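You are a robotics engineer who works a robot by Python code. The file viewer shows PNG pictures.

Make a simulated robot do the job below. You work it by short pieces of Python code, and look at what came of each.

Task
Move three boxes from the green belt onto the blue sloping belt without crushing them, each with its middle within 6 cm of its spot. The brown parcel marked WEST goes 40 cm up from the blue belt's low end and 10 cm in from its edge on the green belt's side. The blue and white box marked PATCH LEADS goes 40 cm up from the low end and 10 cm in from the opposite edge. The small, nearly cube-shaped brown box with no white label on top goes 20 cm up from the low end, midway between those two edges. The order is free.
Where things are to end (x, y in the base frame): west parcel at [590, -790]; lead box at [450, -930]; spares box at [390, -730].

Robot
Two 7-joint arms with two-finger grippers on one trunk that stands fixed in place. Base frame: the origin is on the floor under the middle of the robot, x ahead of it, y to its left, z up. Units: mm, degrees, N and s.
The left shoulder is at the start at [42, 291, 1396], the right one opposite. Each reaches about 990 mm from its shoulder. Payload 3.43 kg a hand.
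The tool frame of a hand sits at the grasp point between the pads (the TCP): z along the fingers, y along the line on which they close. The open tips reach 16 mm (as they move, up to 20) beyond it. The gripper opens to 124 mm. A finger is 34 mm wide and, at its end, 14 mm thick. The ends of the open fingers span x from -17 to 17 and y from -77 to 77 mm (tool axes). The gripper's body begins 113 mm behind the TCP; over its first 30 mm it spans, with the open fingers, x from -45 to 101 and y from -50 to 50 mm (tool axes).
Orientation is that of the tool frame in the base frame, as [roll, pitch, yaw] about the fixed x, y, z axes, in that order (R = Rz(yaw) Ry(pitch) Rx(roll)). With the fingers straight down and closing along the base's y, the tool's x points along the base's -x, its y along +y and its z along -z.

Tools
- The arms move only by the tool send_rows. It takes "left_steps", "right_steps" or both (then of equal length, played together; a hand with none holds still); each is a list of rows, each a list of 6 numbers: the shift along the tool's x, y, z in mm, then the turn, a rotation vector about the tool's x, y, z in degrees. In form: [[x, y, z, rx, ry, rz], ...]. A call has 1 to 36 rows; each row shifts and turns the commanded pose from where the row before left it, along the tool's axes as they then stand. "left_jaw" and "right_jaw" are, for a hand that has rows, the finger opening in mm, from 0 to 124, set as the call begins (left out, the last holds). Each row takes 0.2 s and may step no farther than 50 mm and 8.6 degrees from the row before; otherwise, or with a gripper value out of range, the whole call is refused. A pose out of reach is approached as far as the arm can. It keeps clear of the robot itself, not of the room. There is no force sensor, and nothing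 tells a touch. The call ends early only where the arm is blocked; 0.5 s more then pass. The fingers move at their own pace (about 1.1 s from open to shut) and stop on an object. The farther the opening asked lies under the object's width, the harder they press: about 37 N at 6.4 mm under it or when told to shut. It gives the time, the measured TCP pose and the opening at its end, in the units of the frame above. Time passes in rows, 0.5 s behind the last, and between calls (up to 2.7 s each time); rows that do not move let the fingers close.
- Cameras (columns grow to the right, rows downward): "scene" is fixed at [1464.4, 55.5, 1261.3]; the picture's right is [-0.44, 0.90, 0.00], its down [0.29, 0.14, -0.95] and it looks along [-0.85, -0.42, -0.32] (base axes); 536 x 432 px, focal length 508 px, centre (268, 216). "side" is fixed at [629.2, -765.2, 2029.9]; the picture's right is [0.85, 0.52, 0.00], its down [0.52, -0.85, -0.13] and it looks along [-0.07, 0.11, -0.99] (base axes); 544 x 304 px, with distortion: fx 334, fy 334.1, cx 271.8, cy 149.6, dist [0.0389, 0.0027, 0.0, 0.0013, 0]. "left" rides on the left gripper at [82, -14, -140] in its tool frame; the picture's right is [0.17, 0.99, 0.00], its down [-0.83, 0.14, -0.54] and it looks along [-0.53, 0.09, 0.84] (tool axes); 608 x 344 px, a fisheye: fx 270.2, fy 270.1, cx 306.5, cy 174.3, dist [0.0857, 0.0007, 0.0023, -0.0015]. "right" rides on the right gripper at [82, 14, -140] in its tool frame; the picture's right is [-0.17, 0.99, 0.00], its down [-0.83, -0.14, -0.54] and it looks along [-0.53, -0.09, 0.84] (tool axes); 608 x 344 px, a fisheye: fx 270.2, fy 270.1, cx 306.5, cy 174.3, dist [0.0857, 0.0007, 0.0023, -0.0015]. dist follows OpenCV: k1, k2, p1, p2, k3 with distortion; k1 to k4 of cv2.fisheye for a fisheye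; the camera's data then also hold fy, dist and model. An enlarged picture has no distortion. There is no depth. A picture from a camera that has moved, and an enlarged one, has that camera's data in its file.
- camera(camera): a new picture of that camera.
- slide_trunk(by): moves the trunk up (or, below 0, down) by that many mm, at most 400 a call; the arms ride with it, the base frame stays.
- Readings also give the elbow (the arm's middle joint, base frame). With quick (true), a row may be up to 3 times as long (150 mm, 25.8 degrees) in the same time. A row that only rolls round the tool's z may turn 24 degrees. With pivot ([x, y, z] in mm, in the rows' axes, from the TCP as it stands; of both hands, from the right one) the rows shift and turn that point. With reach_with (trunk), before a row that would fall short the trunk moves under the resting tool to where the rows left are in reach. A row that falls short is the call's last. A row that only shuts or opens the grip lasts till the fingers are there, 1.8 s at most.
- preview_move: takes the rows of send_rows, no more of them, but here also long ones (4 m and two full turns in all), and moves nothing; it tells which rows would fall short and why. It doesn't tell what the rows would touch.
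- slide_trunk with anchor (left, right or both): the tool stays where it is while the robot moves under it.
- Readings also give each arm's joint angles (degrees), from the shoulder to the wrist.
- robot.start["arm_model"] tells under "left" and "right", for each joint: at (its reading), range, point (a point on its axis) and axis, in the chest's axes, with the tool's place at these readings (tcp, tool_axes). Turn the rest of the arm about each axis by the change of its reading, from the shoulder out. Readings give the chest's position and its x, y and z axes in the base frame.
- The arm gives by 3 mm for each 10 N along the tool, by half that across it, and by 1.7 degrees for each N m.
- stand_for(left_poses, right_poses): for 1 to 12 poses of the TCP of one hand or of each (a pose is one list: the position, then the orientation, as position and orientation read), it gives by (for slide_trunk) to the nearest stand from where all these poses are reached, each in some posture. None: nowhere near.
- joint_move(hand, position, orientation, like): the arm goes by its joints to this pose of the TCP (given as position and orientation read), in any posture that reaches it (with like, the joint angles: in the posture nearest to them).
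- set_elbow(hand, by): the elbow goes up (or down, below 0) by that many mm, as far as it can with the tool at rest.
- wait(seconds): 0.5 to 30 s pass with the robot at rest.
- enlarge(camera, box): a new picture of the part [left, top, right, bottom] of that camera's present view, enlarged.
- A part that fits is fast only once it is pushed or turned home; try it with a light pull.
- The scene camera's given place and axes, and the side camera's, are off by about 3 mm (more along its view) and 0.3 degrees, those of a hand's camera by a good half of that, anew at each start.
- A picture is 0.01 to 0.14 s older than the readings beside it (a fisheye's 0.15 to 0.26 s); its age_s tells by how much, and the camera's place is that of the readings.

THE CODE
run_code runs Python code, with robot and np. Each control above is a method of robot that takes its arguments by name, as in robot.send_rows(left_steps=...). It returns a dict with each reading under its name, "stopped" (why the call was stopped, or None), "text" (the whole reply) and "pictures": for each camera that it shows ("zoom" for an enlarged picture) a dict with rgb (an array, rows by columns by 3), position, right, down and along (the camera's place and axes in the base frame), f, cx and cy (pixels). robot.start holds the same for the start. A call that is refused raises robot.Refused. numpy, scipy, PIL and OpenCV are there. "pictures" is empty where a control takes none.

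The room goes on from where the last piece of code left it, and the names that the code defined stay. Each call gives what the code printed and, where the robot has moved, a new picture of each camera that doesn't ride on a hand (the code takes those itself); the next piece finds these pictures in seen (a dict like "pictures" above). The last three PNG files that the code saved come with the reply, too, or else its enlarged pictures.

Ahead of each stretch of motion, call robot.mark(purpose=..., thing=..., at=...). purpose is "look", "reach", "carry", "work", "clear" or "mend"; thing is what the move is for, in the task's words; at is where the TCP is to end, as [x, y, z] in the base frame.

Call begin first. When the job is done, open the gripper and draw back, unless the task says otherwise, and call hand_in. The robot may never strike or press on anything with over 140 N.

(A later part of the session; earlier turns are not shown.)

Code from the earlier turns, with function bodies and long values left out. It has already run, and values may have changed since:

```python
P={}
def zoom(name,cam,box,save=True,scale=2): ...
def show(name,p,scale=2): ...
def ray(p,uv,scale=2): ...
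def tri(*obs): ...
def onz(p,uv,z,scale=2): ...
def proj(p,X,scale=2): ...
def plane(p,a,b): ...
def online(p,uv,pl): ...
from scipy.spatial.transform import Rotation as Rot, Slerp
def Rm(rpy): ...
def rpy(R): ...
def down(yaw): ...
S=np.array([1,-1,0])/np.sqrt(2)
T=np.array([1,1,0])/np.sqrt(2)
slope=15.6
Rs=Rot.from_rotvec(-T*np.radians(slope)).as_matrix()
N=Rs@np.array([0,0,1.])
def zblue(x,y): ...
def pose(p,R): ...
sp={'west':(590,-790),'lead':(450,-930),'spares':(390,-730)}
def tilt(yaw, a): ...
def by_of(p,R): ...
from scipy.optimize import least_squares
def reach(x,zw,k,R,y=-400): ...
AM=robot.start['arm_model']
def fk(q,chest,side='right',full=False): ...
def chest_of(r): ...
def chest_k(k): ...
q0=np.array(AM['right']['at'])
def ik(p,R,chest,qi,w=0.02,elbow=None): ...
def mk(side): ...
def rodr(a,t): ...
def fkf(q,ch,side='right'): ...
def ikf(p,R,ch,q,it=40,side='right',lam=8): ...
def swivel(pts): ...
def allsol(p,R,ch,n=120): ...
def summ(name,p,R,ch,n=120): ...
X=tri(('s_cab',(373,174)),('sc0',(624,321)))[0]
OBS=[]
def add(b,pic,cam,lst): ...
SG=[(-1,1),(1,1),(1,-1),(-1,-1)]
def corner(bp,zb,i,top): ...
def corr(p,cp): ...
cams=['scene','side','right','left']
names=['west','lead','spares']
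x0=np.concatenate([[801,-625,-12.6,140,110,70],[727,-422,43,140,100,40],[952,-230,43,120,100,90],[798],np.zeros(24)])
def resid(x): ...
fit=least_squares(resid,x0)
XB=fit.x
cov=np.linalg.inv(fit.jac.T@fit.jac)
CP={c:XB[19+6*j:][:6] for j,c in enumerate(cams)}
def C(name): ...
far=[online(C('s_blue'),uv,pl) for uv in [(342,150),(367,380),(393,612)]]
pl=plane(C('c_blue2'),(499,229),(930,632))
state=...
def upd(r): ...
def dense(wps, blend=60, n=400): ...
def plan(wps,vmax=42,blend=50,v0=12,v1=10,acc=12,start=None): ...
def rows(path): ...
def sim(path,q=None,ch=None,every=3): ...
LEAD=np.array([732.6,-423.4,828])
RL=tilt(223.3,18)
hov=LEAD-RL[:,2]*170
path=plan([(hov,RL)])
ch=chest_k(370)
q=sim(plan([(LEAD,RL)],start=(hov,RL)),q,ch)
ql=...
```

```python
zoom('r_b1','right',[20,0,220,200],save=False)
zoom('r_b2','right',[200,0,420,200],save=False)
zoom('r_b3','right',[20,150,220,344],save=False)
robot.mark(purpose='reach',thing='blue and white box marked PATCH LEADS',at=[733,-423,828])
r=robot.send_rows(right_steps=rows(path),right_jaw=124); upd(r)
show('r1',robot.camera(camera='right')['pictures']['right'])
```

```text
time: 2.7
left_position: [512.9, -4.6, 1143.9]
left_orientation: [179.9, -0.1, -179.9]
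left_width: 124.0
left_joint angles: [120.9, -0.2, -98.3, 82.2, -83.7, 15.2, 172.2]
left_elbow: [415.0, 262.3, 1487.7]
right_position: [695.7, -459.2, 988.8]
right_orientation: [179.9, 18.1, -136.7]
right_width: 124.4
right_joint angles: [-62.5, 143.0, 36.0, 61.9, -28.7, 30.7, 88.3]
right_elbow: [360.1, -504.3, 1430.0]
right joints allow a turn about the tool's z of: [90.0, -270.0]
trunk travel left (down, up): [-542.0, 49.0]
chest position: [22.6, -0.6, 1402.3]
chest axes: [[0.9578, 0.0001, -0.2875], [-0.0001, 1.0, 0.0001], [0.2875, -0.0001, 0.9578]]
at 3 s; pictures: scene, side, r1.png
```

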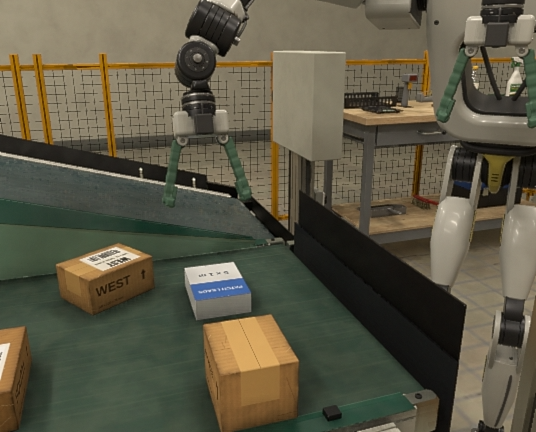

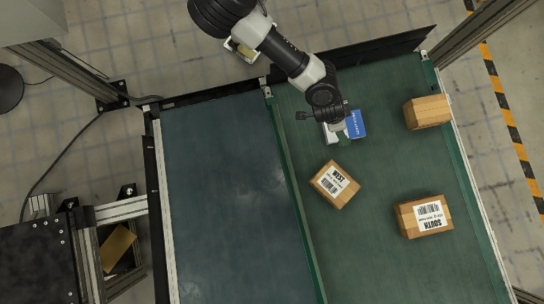

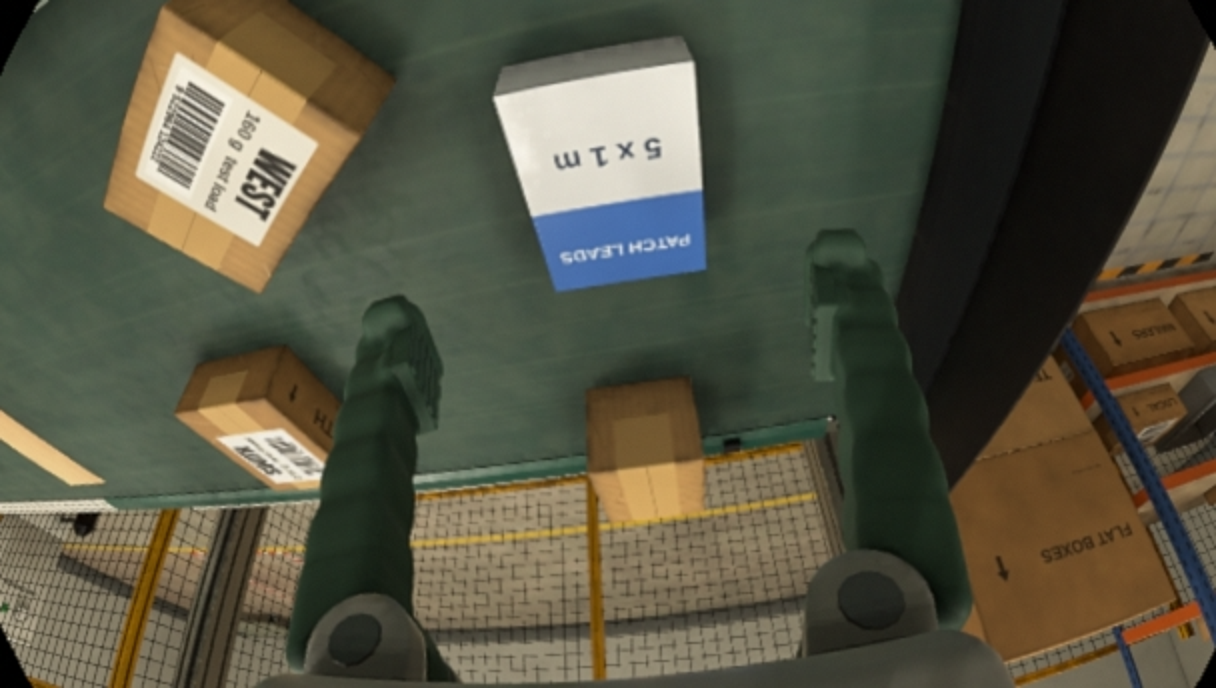

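```python
zoom('r_1a','right',[225,5,375,155],save=False)
r=robot.slide_trunk(by=-370,anchor='right'); upd(r)
show('l2',robot.camera(camera='left')['pictures']['left'])
zoom('r_2a','right',[225,5,375,155])
```

```text
time: 8.8
left_position: [454.2, -4.0, 590.6]
left_orientation: [-179.8, -24.6, 179.8]
left_width: 124.0
left_joint angles: [121.5, 0.1, -98.4, 83.0, -83.3, 15.0, 172.7]
left_elbow: [512.7, 261.4, 942.9]
right_position: [694.8, -458.9, 989.9]
right_orientation: [179.9, 18.2, -136.8]
right_width: 124.4
right_joint angles: [8.9, 139.6, 33.9, 77.4, -65.5, 47.0, 79.8]
right_elbow: [323.8, -525.0, 1254.6]
trunk travel left (down, up): [-172.0, 419.0]
chest position: [119.5, 0.1, 1031.6]
chest axes: [[0.7439, -0.0001, -0.6683], [0.0, 1.0, -0.0001], [0.6683, 0.0001, 0.7439]]
the left hand was carried 58.0 mm aside
at 9 s; pictures: scene, side, l2.png, r_2a.png
```

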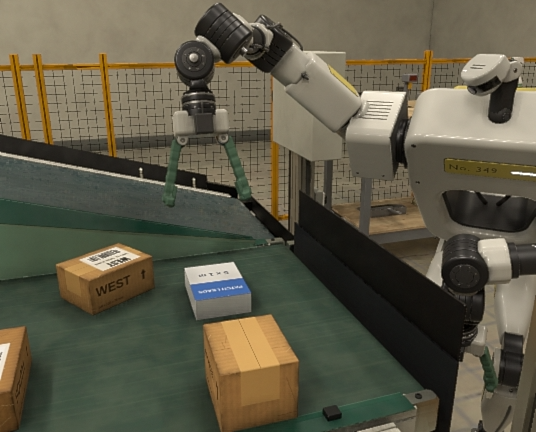

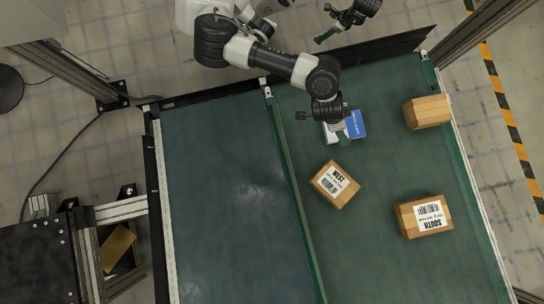

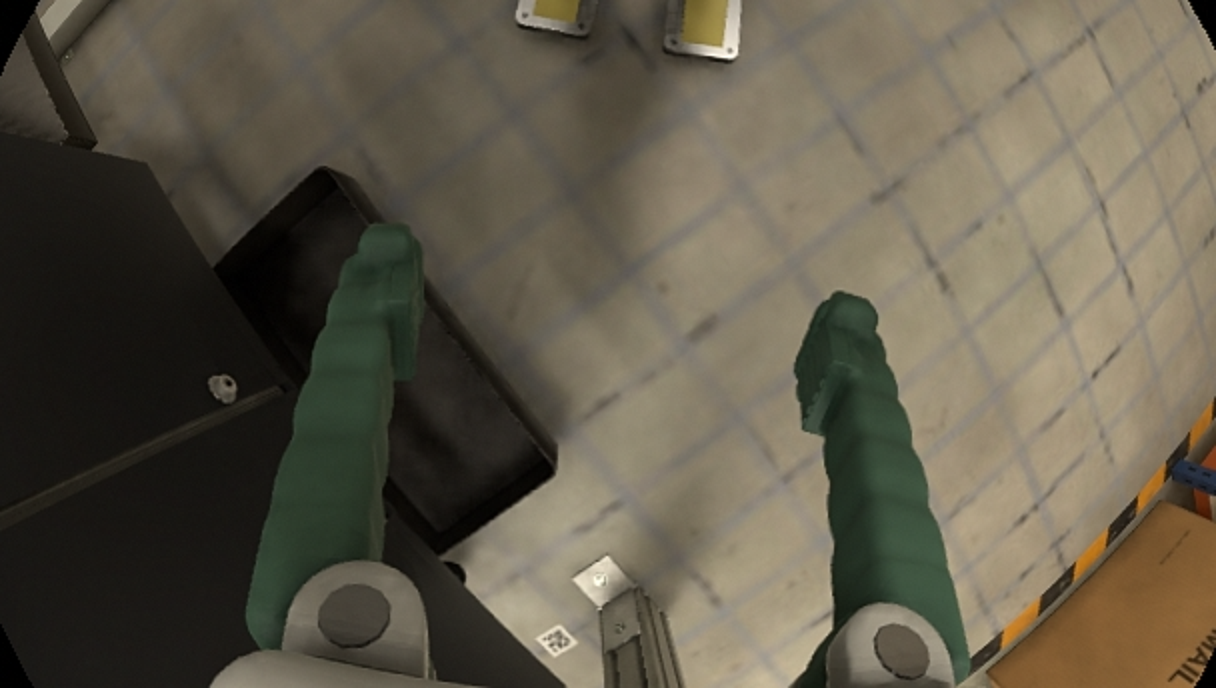

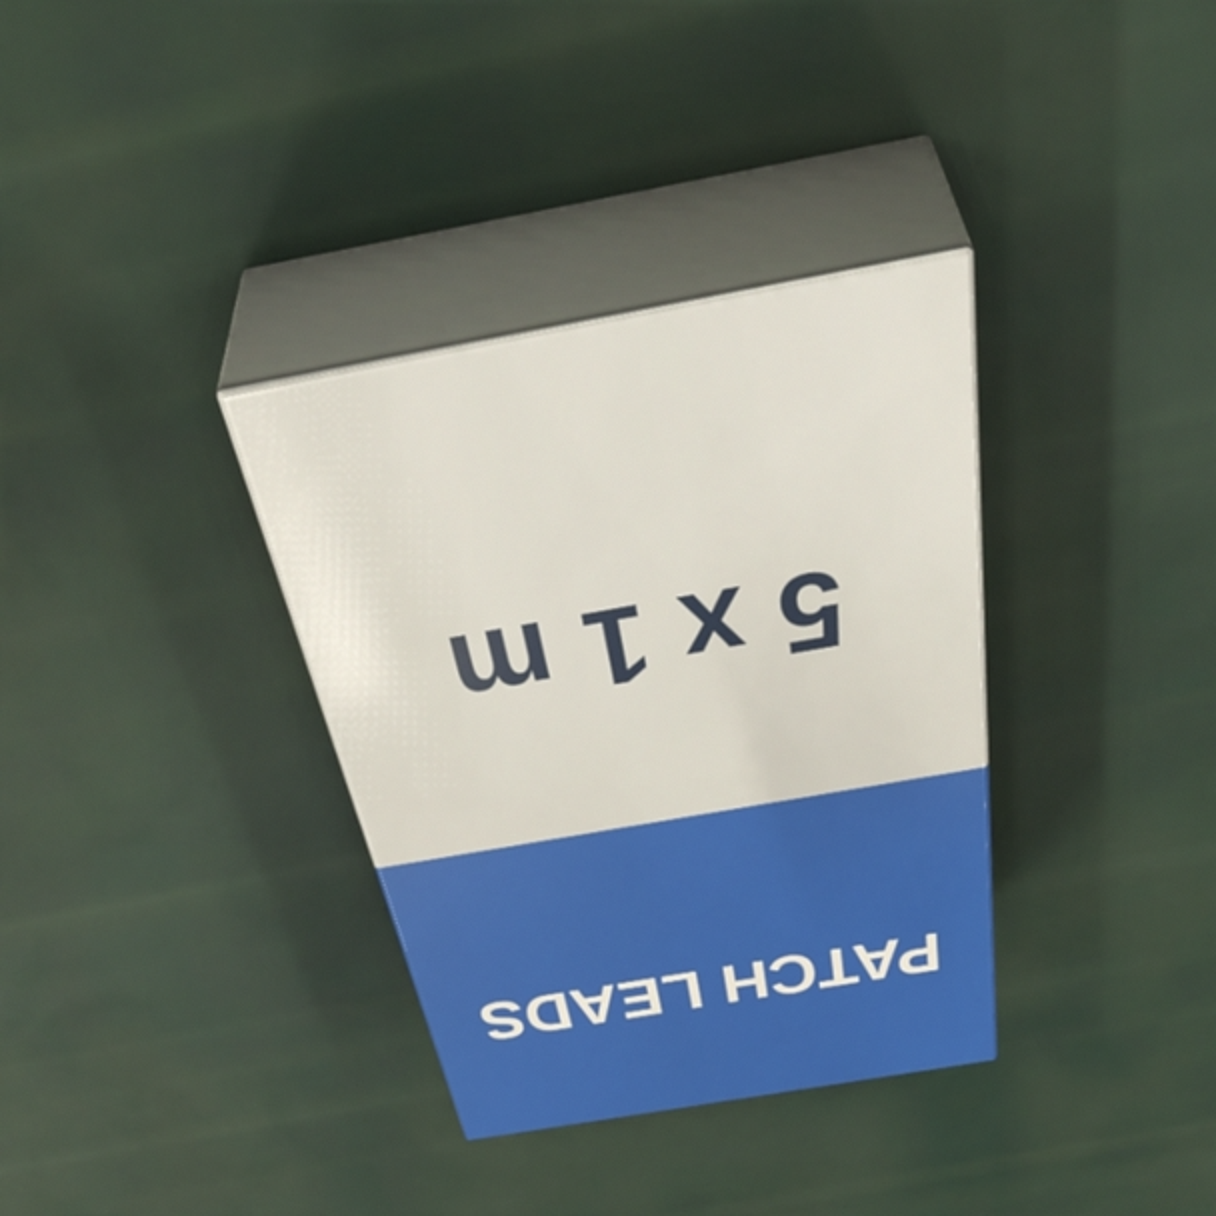

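```python
zoom('r_2w','right',[45,0,205,155])
zoom('r_2s','right',[275,178,370,272])
add('lead','r_2a','right',[(0,1,(973,246)),(1,1,(997,1059)),(2,1,(467,1141)),(3,1,(216,392)),(0,0,(929,134)),(3,0,(243,270))])
fit=least_squares(resid,XB); XB=fit.x
print(XB[:18].reshape(3,6),XB[18]); print(np.round(XB[19:].reshape(4,6)*[1,1,1,10,10,10],1)); print(np.sqrt(np.mean(fit.fun**2)))
```

```text
[[ 804.3 -625.7  -12.4  139.4  109.6   68.9]
 [ 729.7 -423.4   43.3  140.1   99.8   39.1]
 [ 955.4 -229.5   43.   119.1   99.4   88.9]] 798.6879287652181
[[ 0.4 -0.6  0.9 -1.7 -3.8 -0. ]
 [-0.   0.8 -7.1  0.9  0.  -0.5]
 [-1.1 -1.7 -2.2  0.6  0.8 -0.5]
 [ 0.4 -1.6 -1.   0.7 -0.1  2.1]]
0.4937936158346979
at 9 s; pictures: r_2w.png, r_2s.png
```

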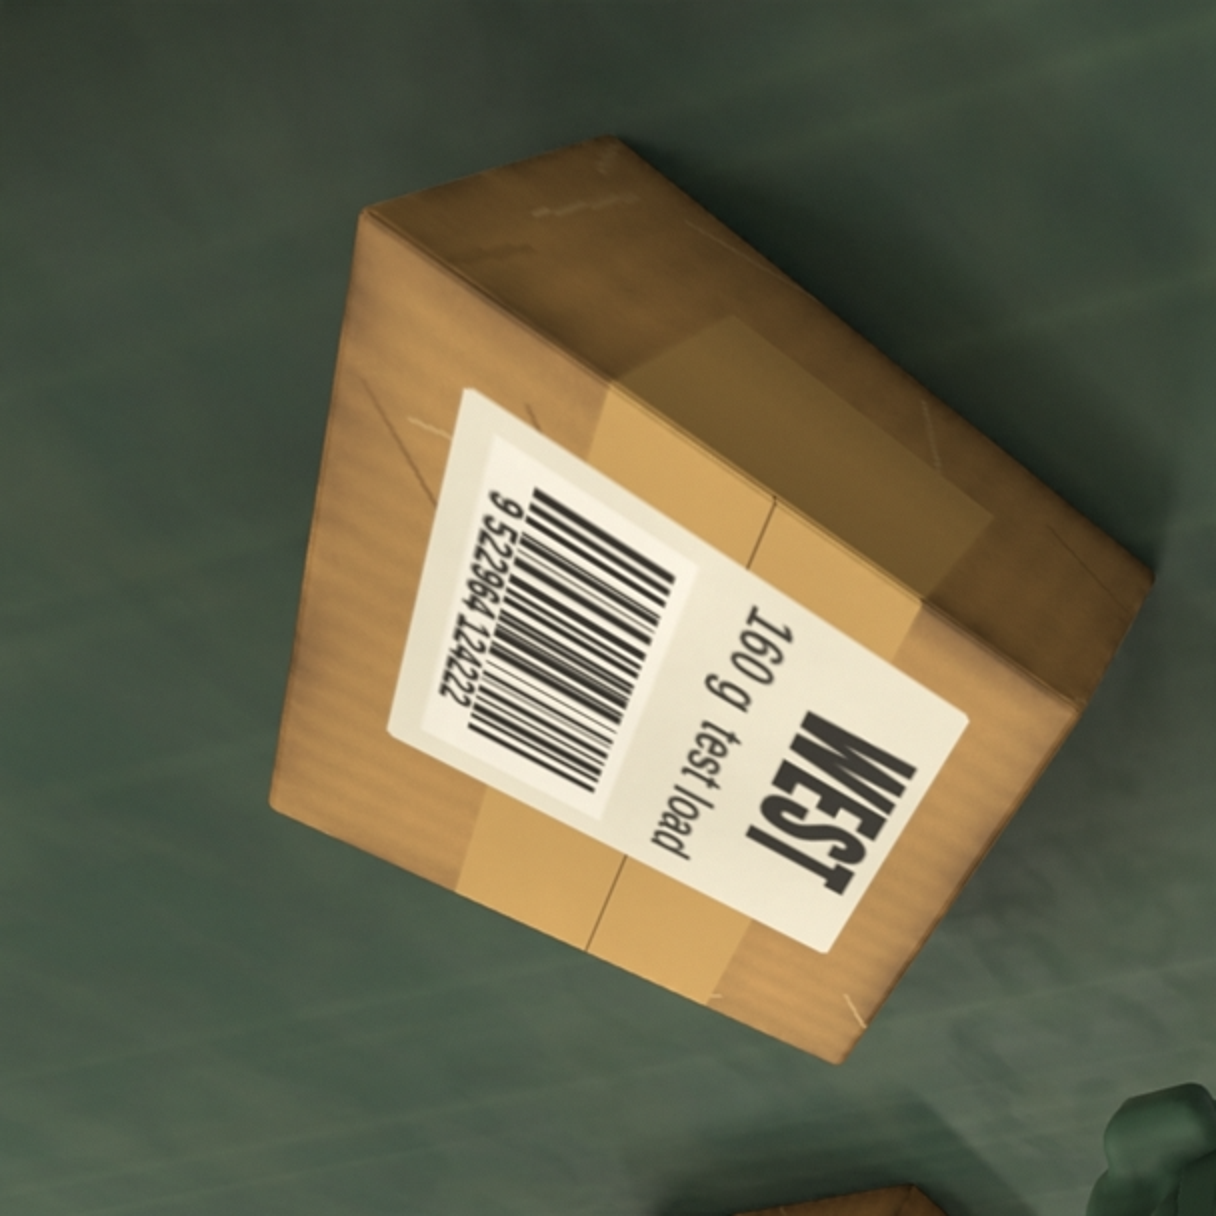

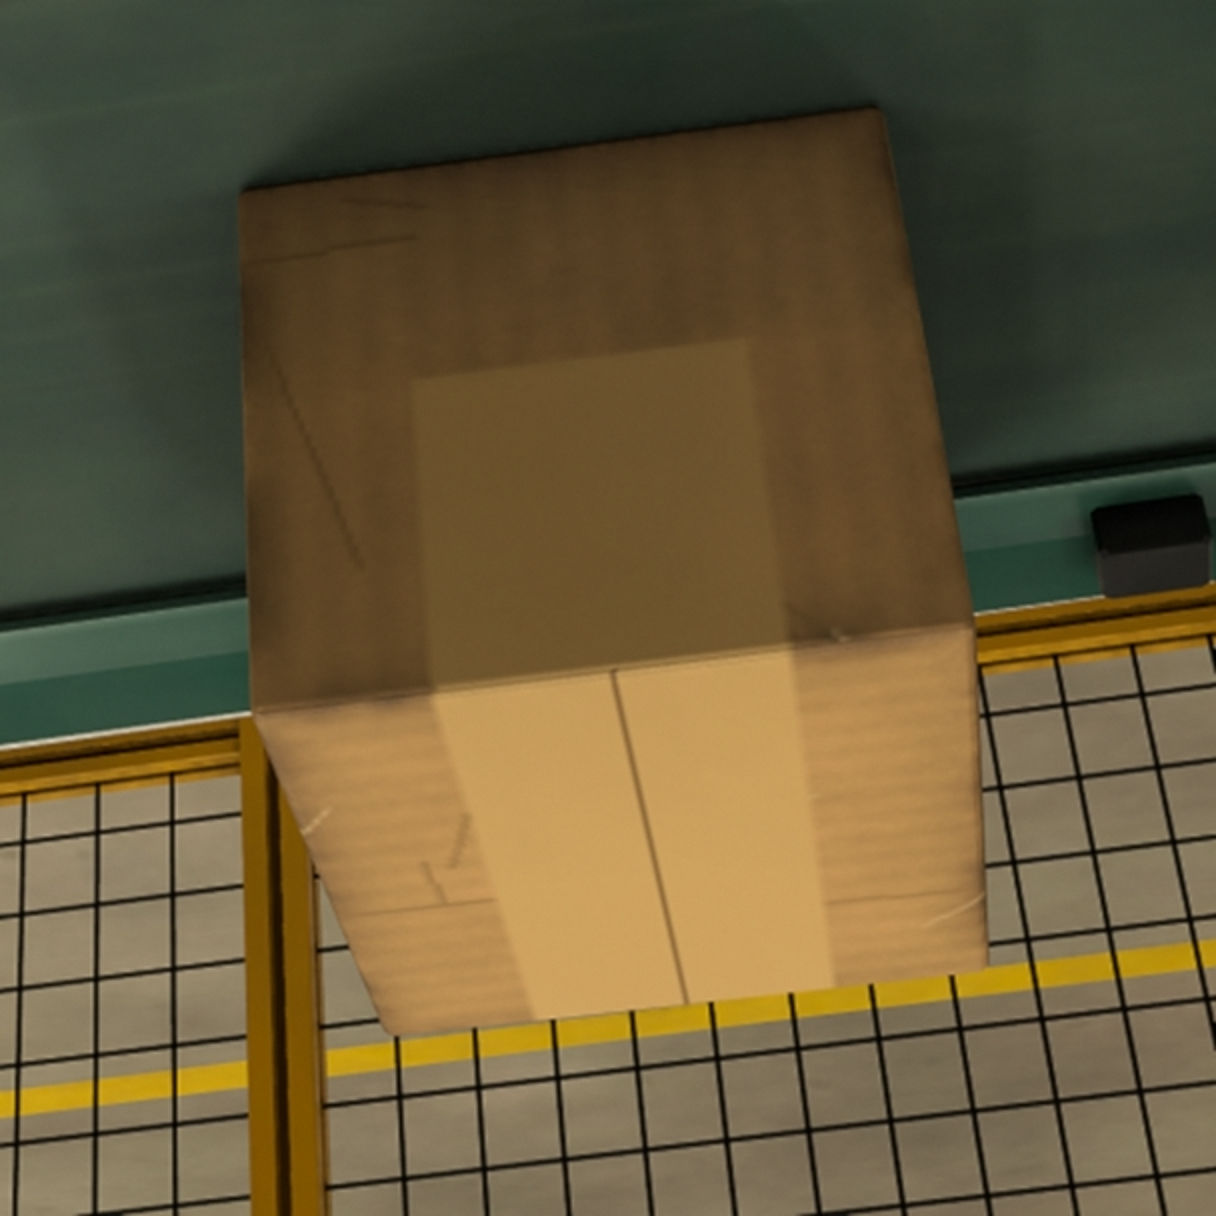

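```python
add('west','r_2w','right',[(0,1,(1080,707)),(1,1,(839,1067)),(2,1,(267,807)),(3,1,(362,208)),(0,0,(1157,578)),(3,0,(611,132))])
add('spares','r_2s','right',[(0,1,(975,622)),(1,1,(989,968)),(2,1,(390,1038)),(3,1,(252,712)),(0,0,(881,106)),(3,0,(237,190))])
def refit():
    global XB,CP
    fit=least_squares(resid,XB); XB=fit.x
    print(XB[:18].reshape(3,6),XB[18]); print(np.round(XB[19:].reshape(4,6)*[1,1,1,10,10,10],1)); print(np.sqrt(np.mean(fit.fun**2)))
    CP={c:XB[19+6*j:][:6] for j,c in enumerate(cams)}
refit()
pl=plane(C('c_blue'),(0,279),(797,423))
far=[online(C('s_blue'),uv,pl) for uv in [(342,150),(367,380),(393,612)]]
print('far',[(round(x@S),round(x@T),round(x[2],1)) for x in far])
print('far r0',[(round(x@S),round(x@T),round(x[2],1)) for x in [online(C('r0'),uv,pl) for uv in [(218,0),(150,160),(88,340)]]])
def zblue(x,y): return 795+np.tan(np.radians(slope))*((x-y)/np.sqrt(2)-624)
LEAD=np.array([XB[6],XB[7],829]); RL=tilt(180+XB[8],18)
p1=plan([(LEAD,RL)],v1=8,acc=10)
def target(name,h,off=0): 
    # TCP for a box whose middle is over its spot; h = TCP height above the box's bottom
    x,y=sp[name]; H={'lead':40,'west':70,'spares':90}[name]
    c=np.array([x,y,zblue(x,y)+H/2/N[2]])
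    return c+N*(h-H/2)
RP=Rs@tilt(135,18); PT=target('lead',30)
p2=plan([(LEAD+[-5,-5,120],RL),(PT+N*110+[40,90,0],Rs@tilt(150,18)),(PT+N*60,RP),(PT+N*25,RP)],start=(LEAD,RL))
print(PT,len(p1),len(p2))
print(robot.preview_move(right_steps=rows(p1)+rows(p2))['text'])
q=sim(p1);q=sim(p2,q,every=2)
for n in ('r_b1','r_b2'): show(n,P[n])
```

```text
[[ 803.4 -625.9  -12.5  139.4  109.5   68.8]
 [ 729.  -423.5   43.3  140.1   99.9   39.1]
 [ 954.7 -229.5   43.   119.4   99.5   88.4]] 798.8892035556805
[[ 0.8  0.1  1.3 -1.  -3.8  0.3]
 [-0.5  0.9 -6.9  1.1 -0.1 -0.4]
 [-0.7 -1.2 -2.9  1.9  0.3  0.2]
 [ 0.5 -1.8 -1.2  0.7 -0.3  2.5]]
0.5473263045972796
far [(622, -442, np.float64(795.6)), (965, -443, np.float64(891.7)), (1243, -444, np.float64(969.9))]
far r0 [(772, -446, np.float64(836.9)), (905, -439, np.float64(875.9)), (1081, -444, np.float64(924.2))]
[ 448.1 -928.1  923.6] 9 21
every row is in reach
0 [ 695. -459.  990.] [  9. 140.  34.  77. -65.  47.  80.] err 0.0 elbow [ 323. -526. 1259.]
3 [ 706. -447.  937.] [  4. 137.  37.  82. -61.  41.  84.] err 0.0 elbow [ 337. -539. 1235.]
6 [ 725. -428.  850.] [ -6. 136.  39.  85. -53.  32.  89.] err 0.0 elbow [ 365. -545. 1195.]
8 [ 729. -424.  829.] [ -8. 136.  39.  85. -51.  31.  90.] err 0.0 elbow [ 373. -544. 1186.]
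0 [ 729. -424.  829.] [ -8. 136.  39.  85. -51.  31.  90.] err 0.0 elbow [ 373. -544. 1186.]
2 [ 728. -425.  865.] [ -5. 137.  39.  84. -54.  34.  89.] err 0.0 elbow [ 366. -539. 1202.]
4 [ 718. -438.  939.] [  3. 139.  38.  80. -60.  40.  87.] err 0.0 elbow [ 345. -531. 1235.]
6 [ 675. -503.  964.] [ 13. 130.  35.  87. -67.  33.  93.] err 0.0 elbow [ 284. -575. 1233.]
8 [ 630. -571.  979.] [ 24. 121.  31.  92. -74.  25.  98.] err 0.0 elbow [ 227. -611. 1213.]
10 [ 585. -639.  993.] [ 36. 114.  27.  93. -82.  17. 101.] err 0.0 elbow [ 181. -636. 1184.]
12 [ 539. -708. 1007.] [ 53. 113.  11.  92. -84.  13. 105.] err 0.0 elbow [ 135. -642. 1179.]
14 [ 494. -776. 1021.] [ 66. 115.  -2.  89. -84.   9. 109.] err 0.0 elbow [ 100. -641. 1177.]
16 [ 458. -849. 1014.] [ 72. 114. -10.  82. -83.   4. 110.] err 0.0 elbow [  86. -646. 1163.]
18 [ 441. -912.  976.] [ 75. 110. -17.  73. -80.   0. 109.] err 0.0 elbow [  93. -655. 1140.]
20 [ 443. -923.  948.] [ 78. 108. -21.  72. -78.  -2. 109.] err 0.3 elbow [  95. -660. 1123.]
at 9 s; pictures: scene, side, r_b1.png, r_b2.png
```

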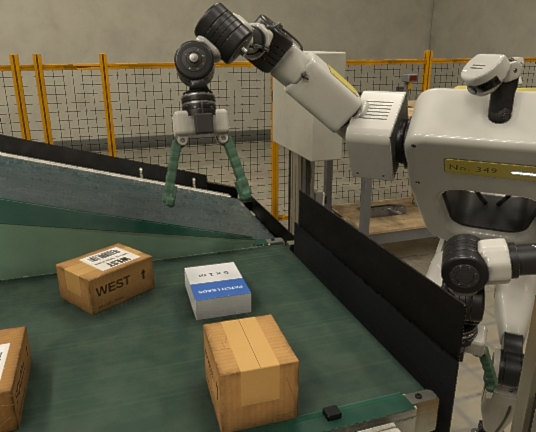

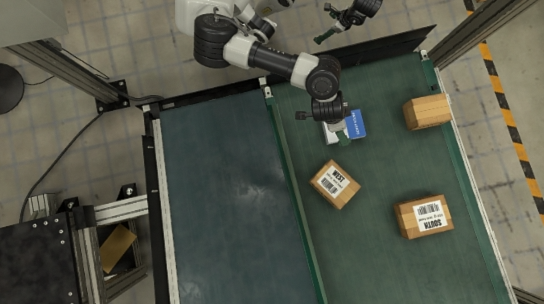

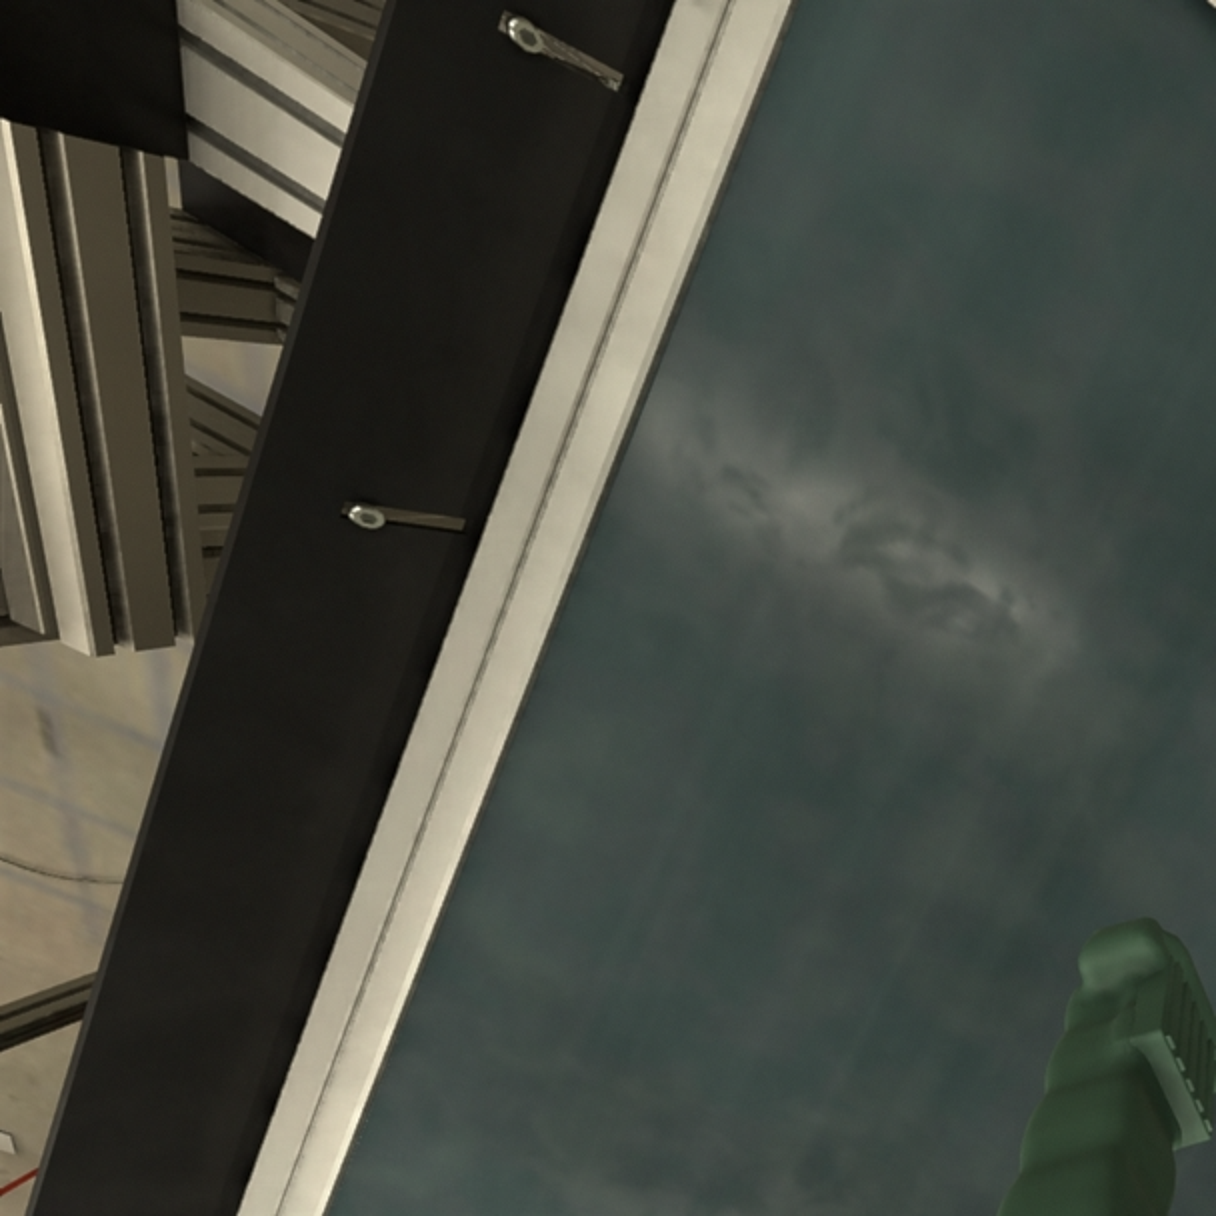

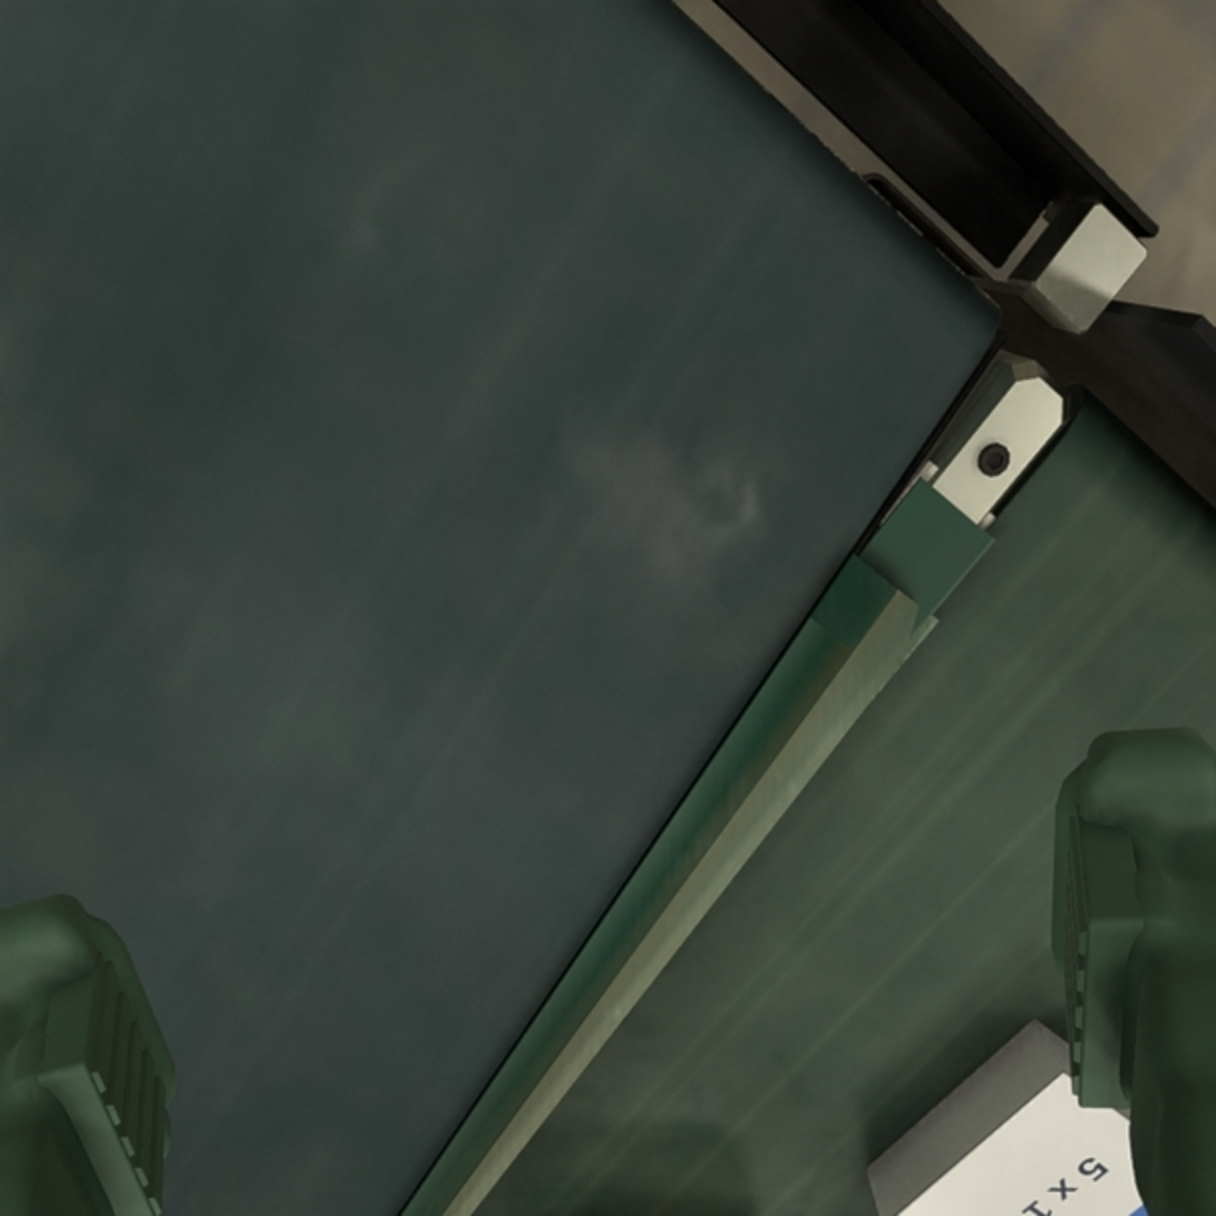

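```python
robot.mark(purpose='reach',thing='blue and white box marked PATCH LEADS',at=[float(round(v)) for v in LEAD])
r=robot.send_rows(right_steps=rows(p1)); upd(r)
assert r['stopped'] is None and np.linalg.norm(state['p']-LEAD)<4
r=robot.send_rows(right_steps=[[0]*6],right_jaw=97.3); upd(r)
show('r3',robot.camera(camera='right')['pictures']['right'])
zoom('c_g1','scene',[150,205,290,325])
```

```text
time: 10.8
left_position: [454.9, -4.8, 589.2]
left_orientation: [-179.8, -24.6, 179.8]
left_width: 124.0
left_joint angles: [121.4, 0.1, -98.4, 82.9, -83.3, 15.0, 172.6]
left_elbow: [513.4, 261.5, 941.8]
right_position: [729.4, -424.8, 826.8]
right_orientation: [-179.8, 17.7, -136.7]
right_width: 124.4
right_joint angles: [-7.9, 136.1, 38.7, 85.1, -51.0, 30.6, 90.3]
right_elbow: [373.3, -543.5, 1189.1]
right joints allow a turn about the tool's z of: [90.0, -270.0]
trunk travel left (down, up): [-172.0, 419.0]
chest position: [119.9, -0.1, 1031.5]
chest axes: [[0.7436, 0.0001, -0.6686], [0.0, 1.0, 0.0001], [0.6686, -0.0001, 0.7436]]
time: 11.5
left_position: [454.8, -4.7, 589.3]
left_orientation: [-179.8, -24.6, 179.8]
left_width: 124.0
left_joint angles: [121.4, 0.0, -98.4, 82.9, -83.3, 15.0, 172.6]
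left_elbow: [513.4, 261.5, 941.8]
right_position: [729.8, -424.4, 826.6]
right_orientation: [-179.7, 17.8, -136.6]
right_width: 97.2
right_joint angles: [-7.8, 136.1, 38.7, 85.2, -51.1, 30.7, 90.2]
right_elbow: [373.3, -543.5, 1189.1]
right joints allow a turn about the tool's z of: [90.0, -270.0]
trunk travel left (down, up): [-172.0, 419.0]
chest position: [119.6, 0.0, 1031.5]
chest axes: [[0.7438, 0.0, -0.6684], [0.0, 1.0, 0.0], [0.6684, 0.0, 0.7438]]
at 12 s; pictures: scene, side, r3.png, c_g1.png
```

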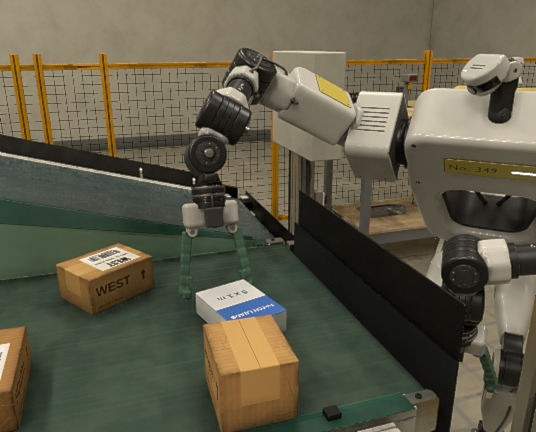

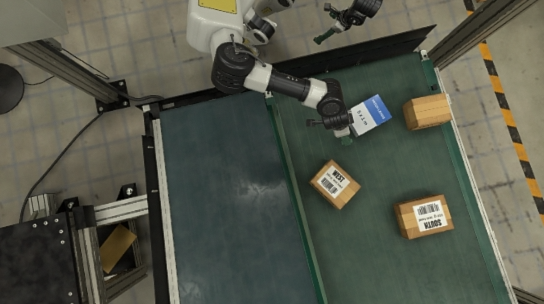

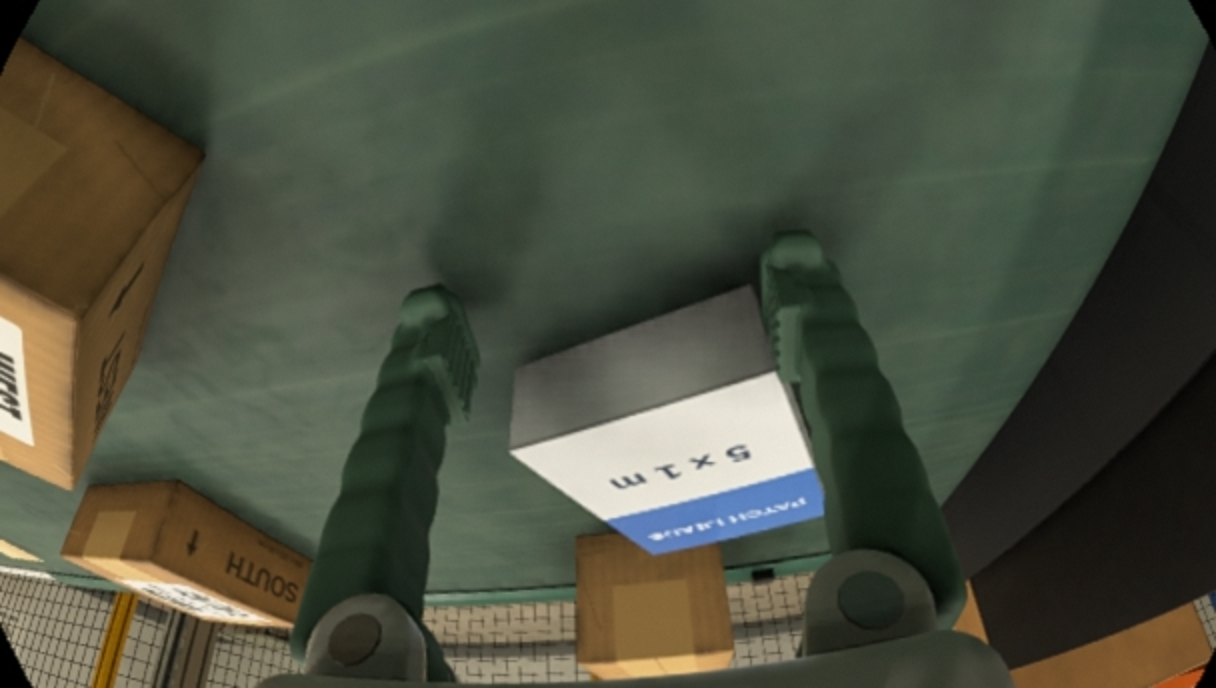

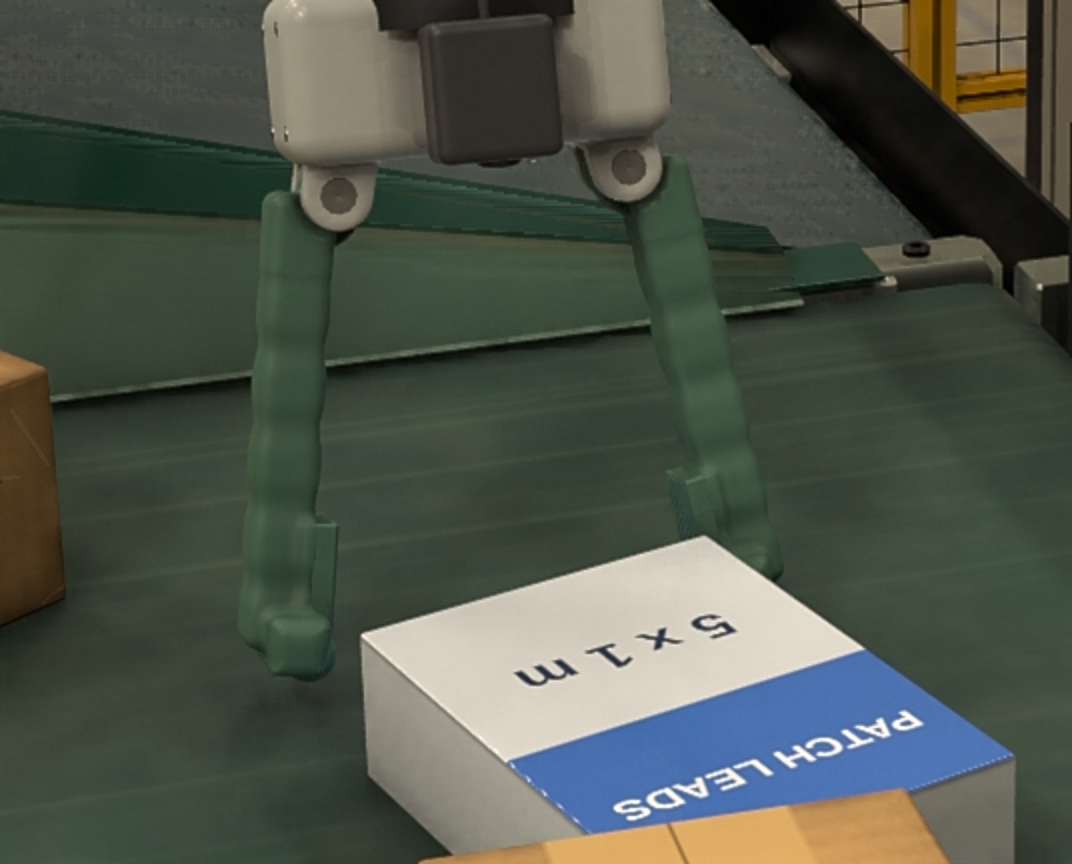

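```python
zoom('s_lead2','side',[325,85,405,145])
zoom('c_lead2','scene',[180,260,300,345])
zoom('r_3a','right',[240,130,425,290])
```

```text
at 12 s; pictures: s_lead2.png, c_lead2.png, r_3a.png
```

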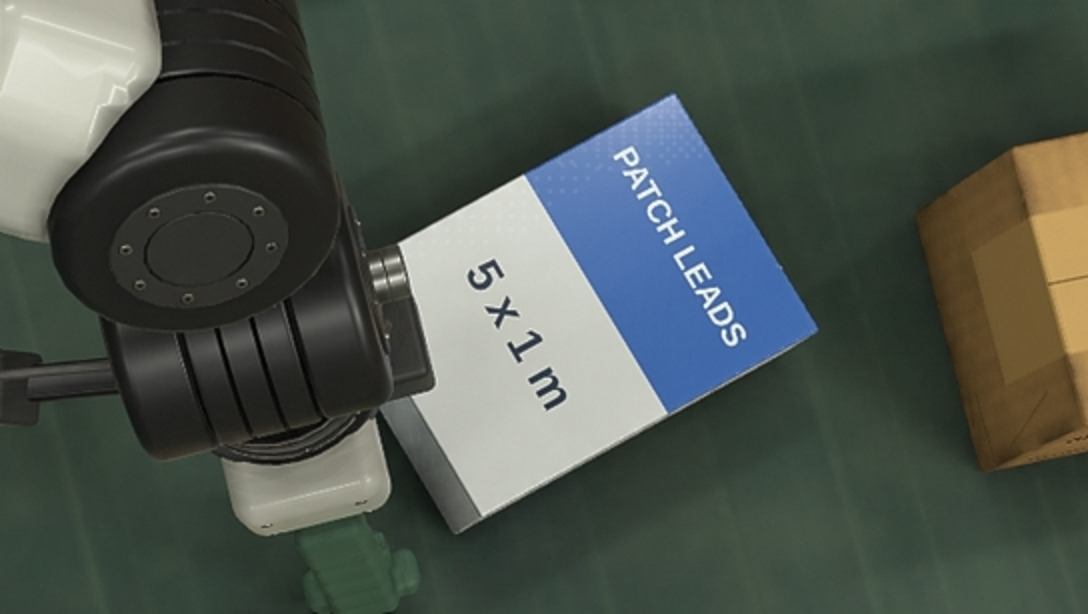

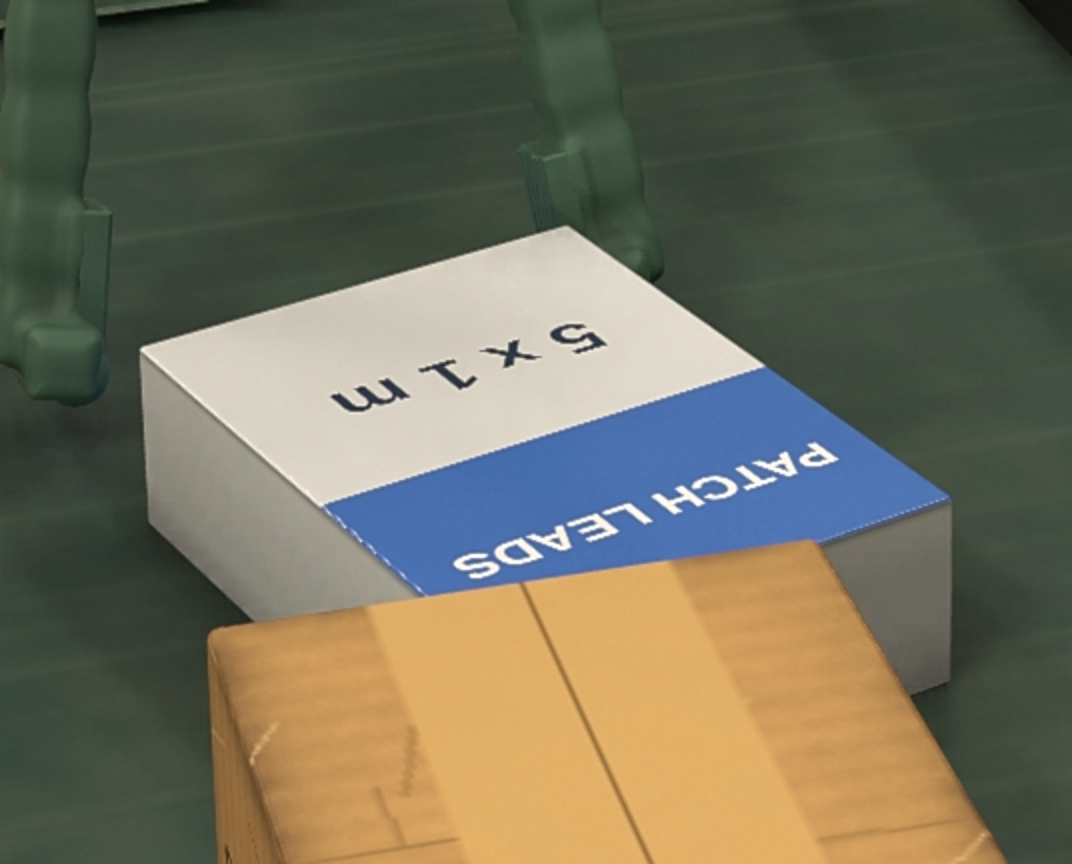

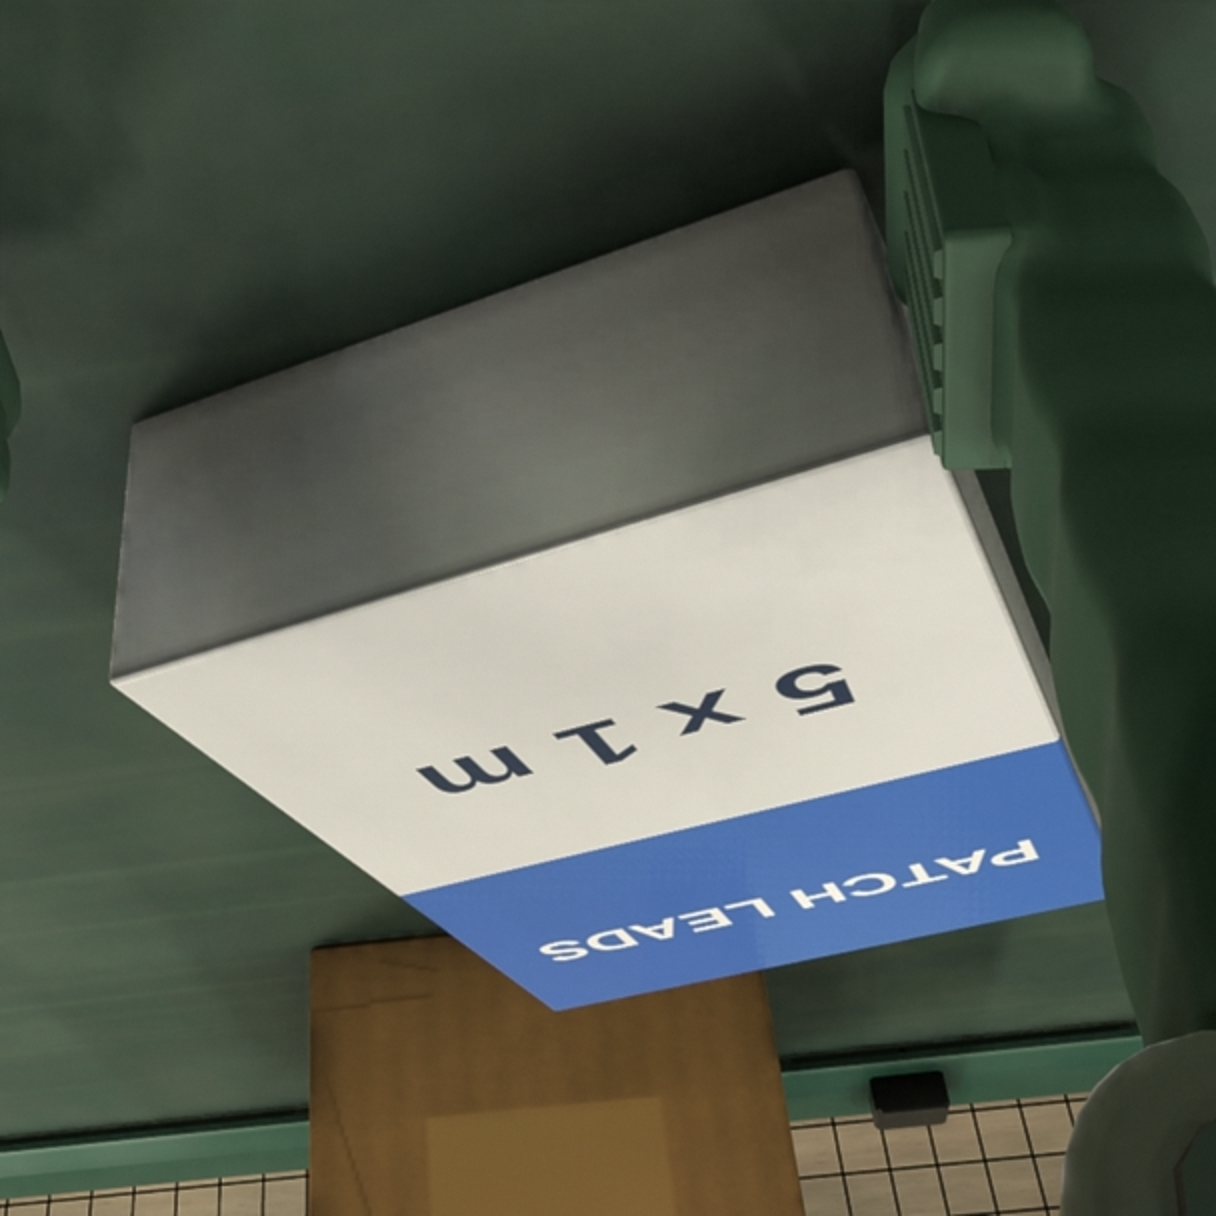

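```python
def fitbox(obs,init,zb=None):
    zb=XB[18] if zb is None else zb
    def f(x):
        bp=list(x)+list(init[3:]); r=[]
        for pic,lst in obs:
            for i,top,uv in lst: r+=list(proj(C(pic),corner(bp,zb,i,top))-np.array(uv))
        return np.array(r)
    s=least_squares(f,init[:3]); return s.x,s.fun
o1=('s_lead2',[(1,1,(674,94)),(2,1,(819,329)),(3,1,(482,516)),(3,0,(457,535))])
o2=('c_lead2',[(0,1,(567,225)),(1,1,(951,497)),(3,1,(139,349)),(3,0,(148,520)),(1,0,(950,682))])
o3=('r_3a',[(2,1,(554,1011)),(3,1,(109,682)),(0,0,(853,168)),(3,0,(133,423))])
init=[790,-350,58,140,100,39.1]
for o in ([o1],[o2],[o3],[o1,o2,o3]): print(fitbox(o,init))
print('spares in r_3a',[proj(C('r_3a'),corner(XB[12:18],XB[18],i,0)) for i in (0,3)],'west in r3',proj(C('r3'),corner(XB[0:6],XB[18],0,0)),proj(C('r3'),corner(XB[0:6],XB[18],1,1)))
zoom('c_g2','scene',[165,215,215,310])
zoom('r_3b','right',[185,130,265,220])
```

```text
(array([ 782.7, -341.7,   60.4]), array([ 0.1, -2.2,  0.7,  0.7,  0.8,  1.2, -1.7,  0.3]))
(array([ 783.1, -341.6,   60.2]), array([ 0.2,  0.6,  0.5,  1.2, -0.3, -1.1,  0. ,  0.8, -0.4, -1.4]))
(array([ 784.2, -342.6,   60.1]), array([-1. , -2.7,  2.4, -2.7, -2.3,  0.3,  0.6,  1.4]))
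(array([ 783.6, -342.2,   60.3]), array([ 2.2,  0.4,  2.4,  3.7,  2. ,  3.5, -0.5,  2.5, -3.8,  1.1, -3.1,  1.6, -4.3, -0.3, -3.9,  1.6, -3.9, -1.1,  4.4, -3.4,  6.7, -2.8,  1.3, -1.8,  4.5,
        1.2]))
spares in r_3a [array([755.6, 899. ]), array([317.4, 944.8])] west in r3 [213.1 152.3] [ 77.3 490.8]
at 12 s; pictures: c_g2.png, r_3b.png
```

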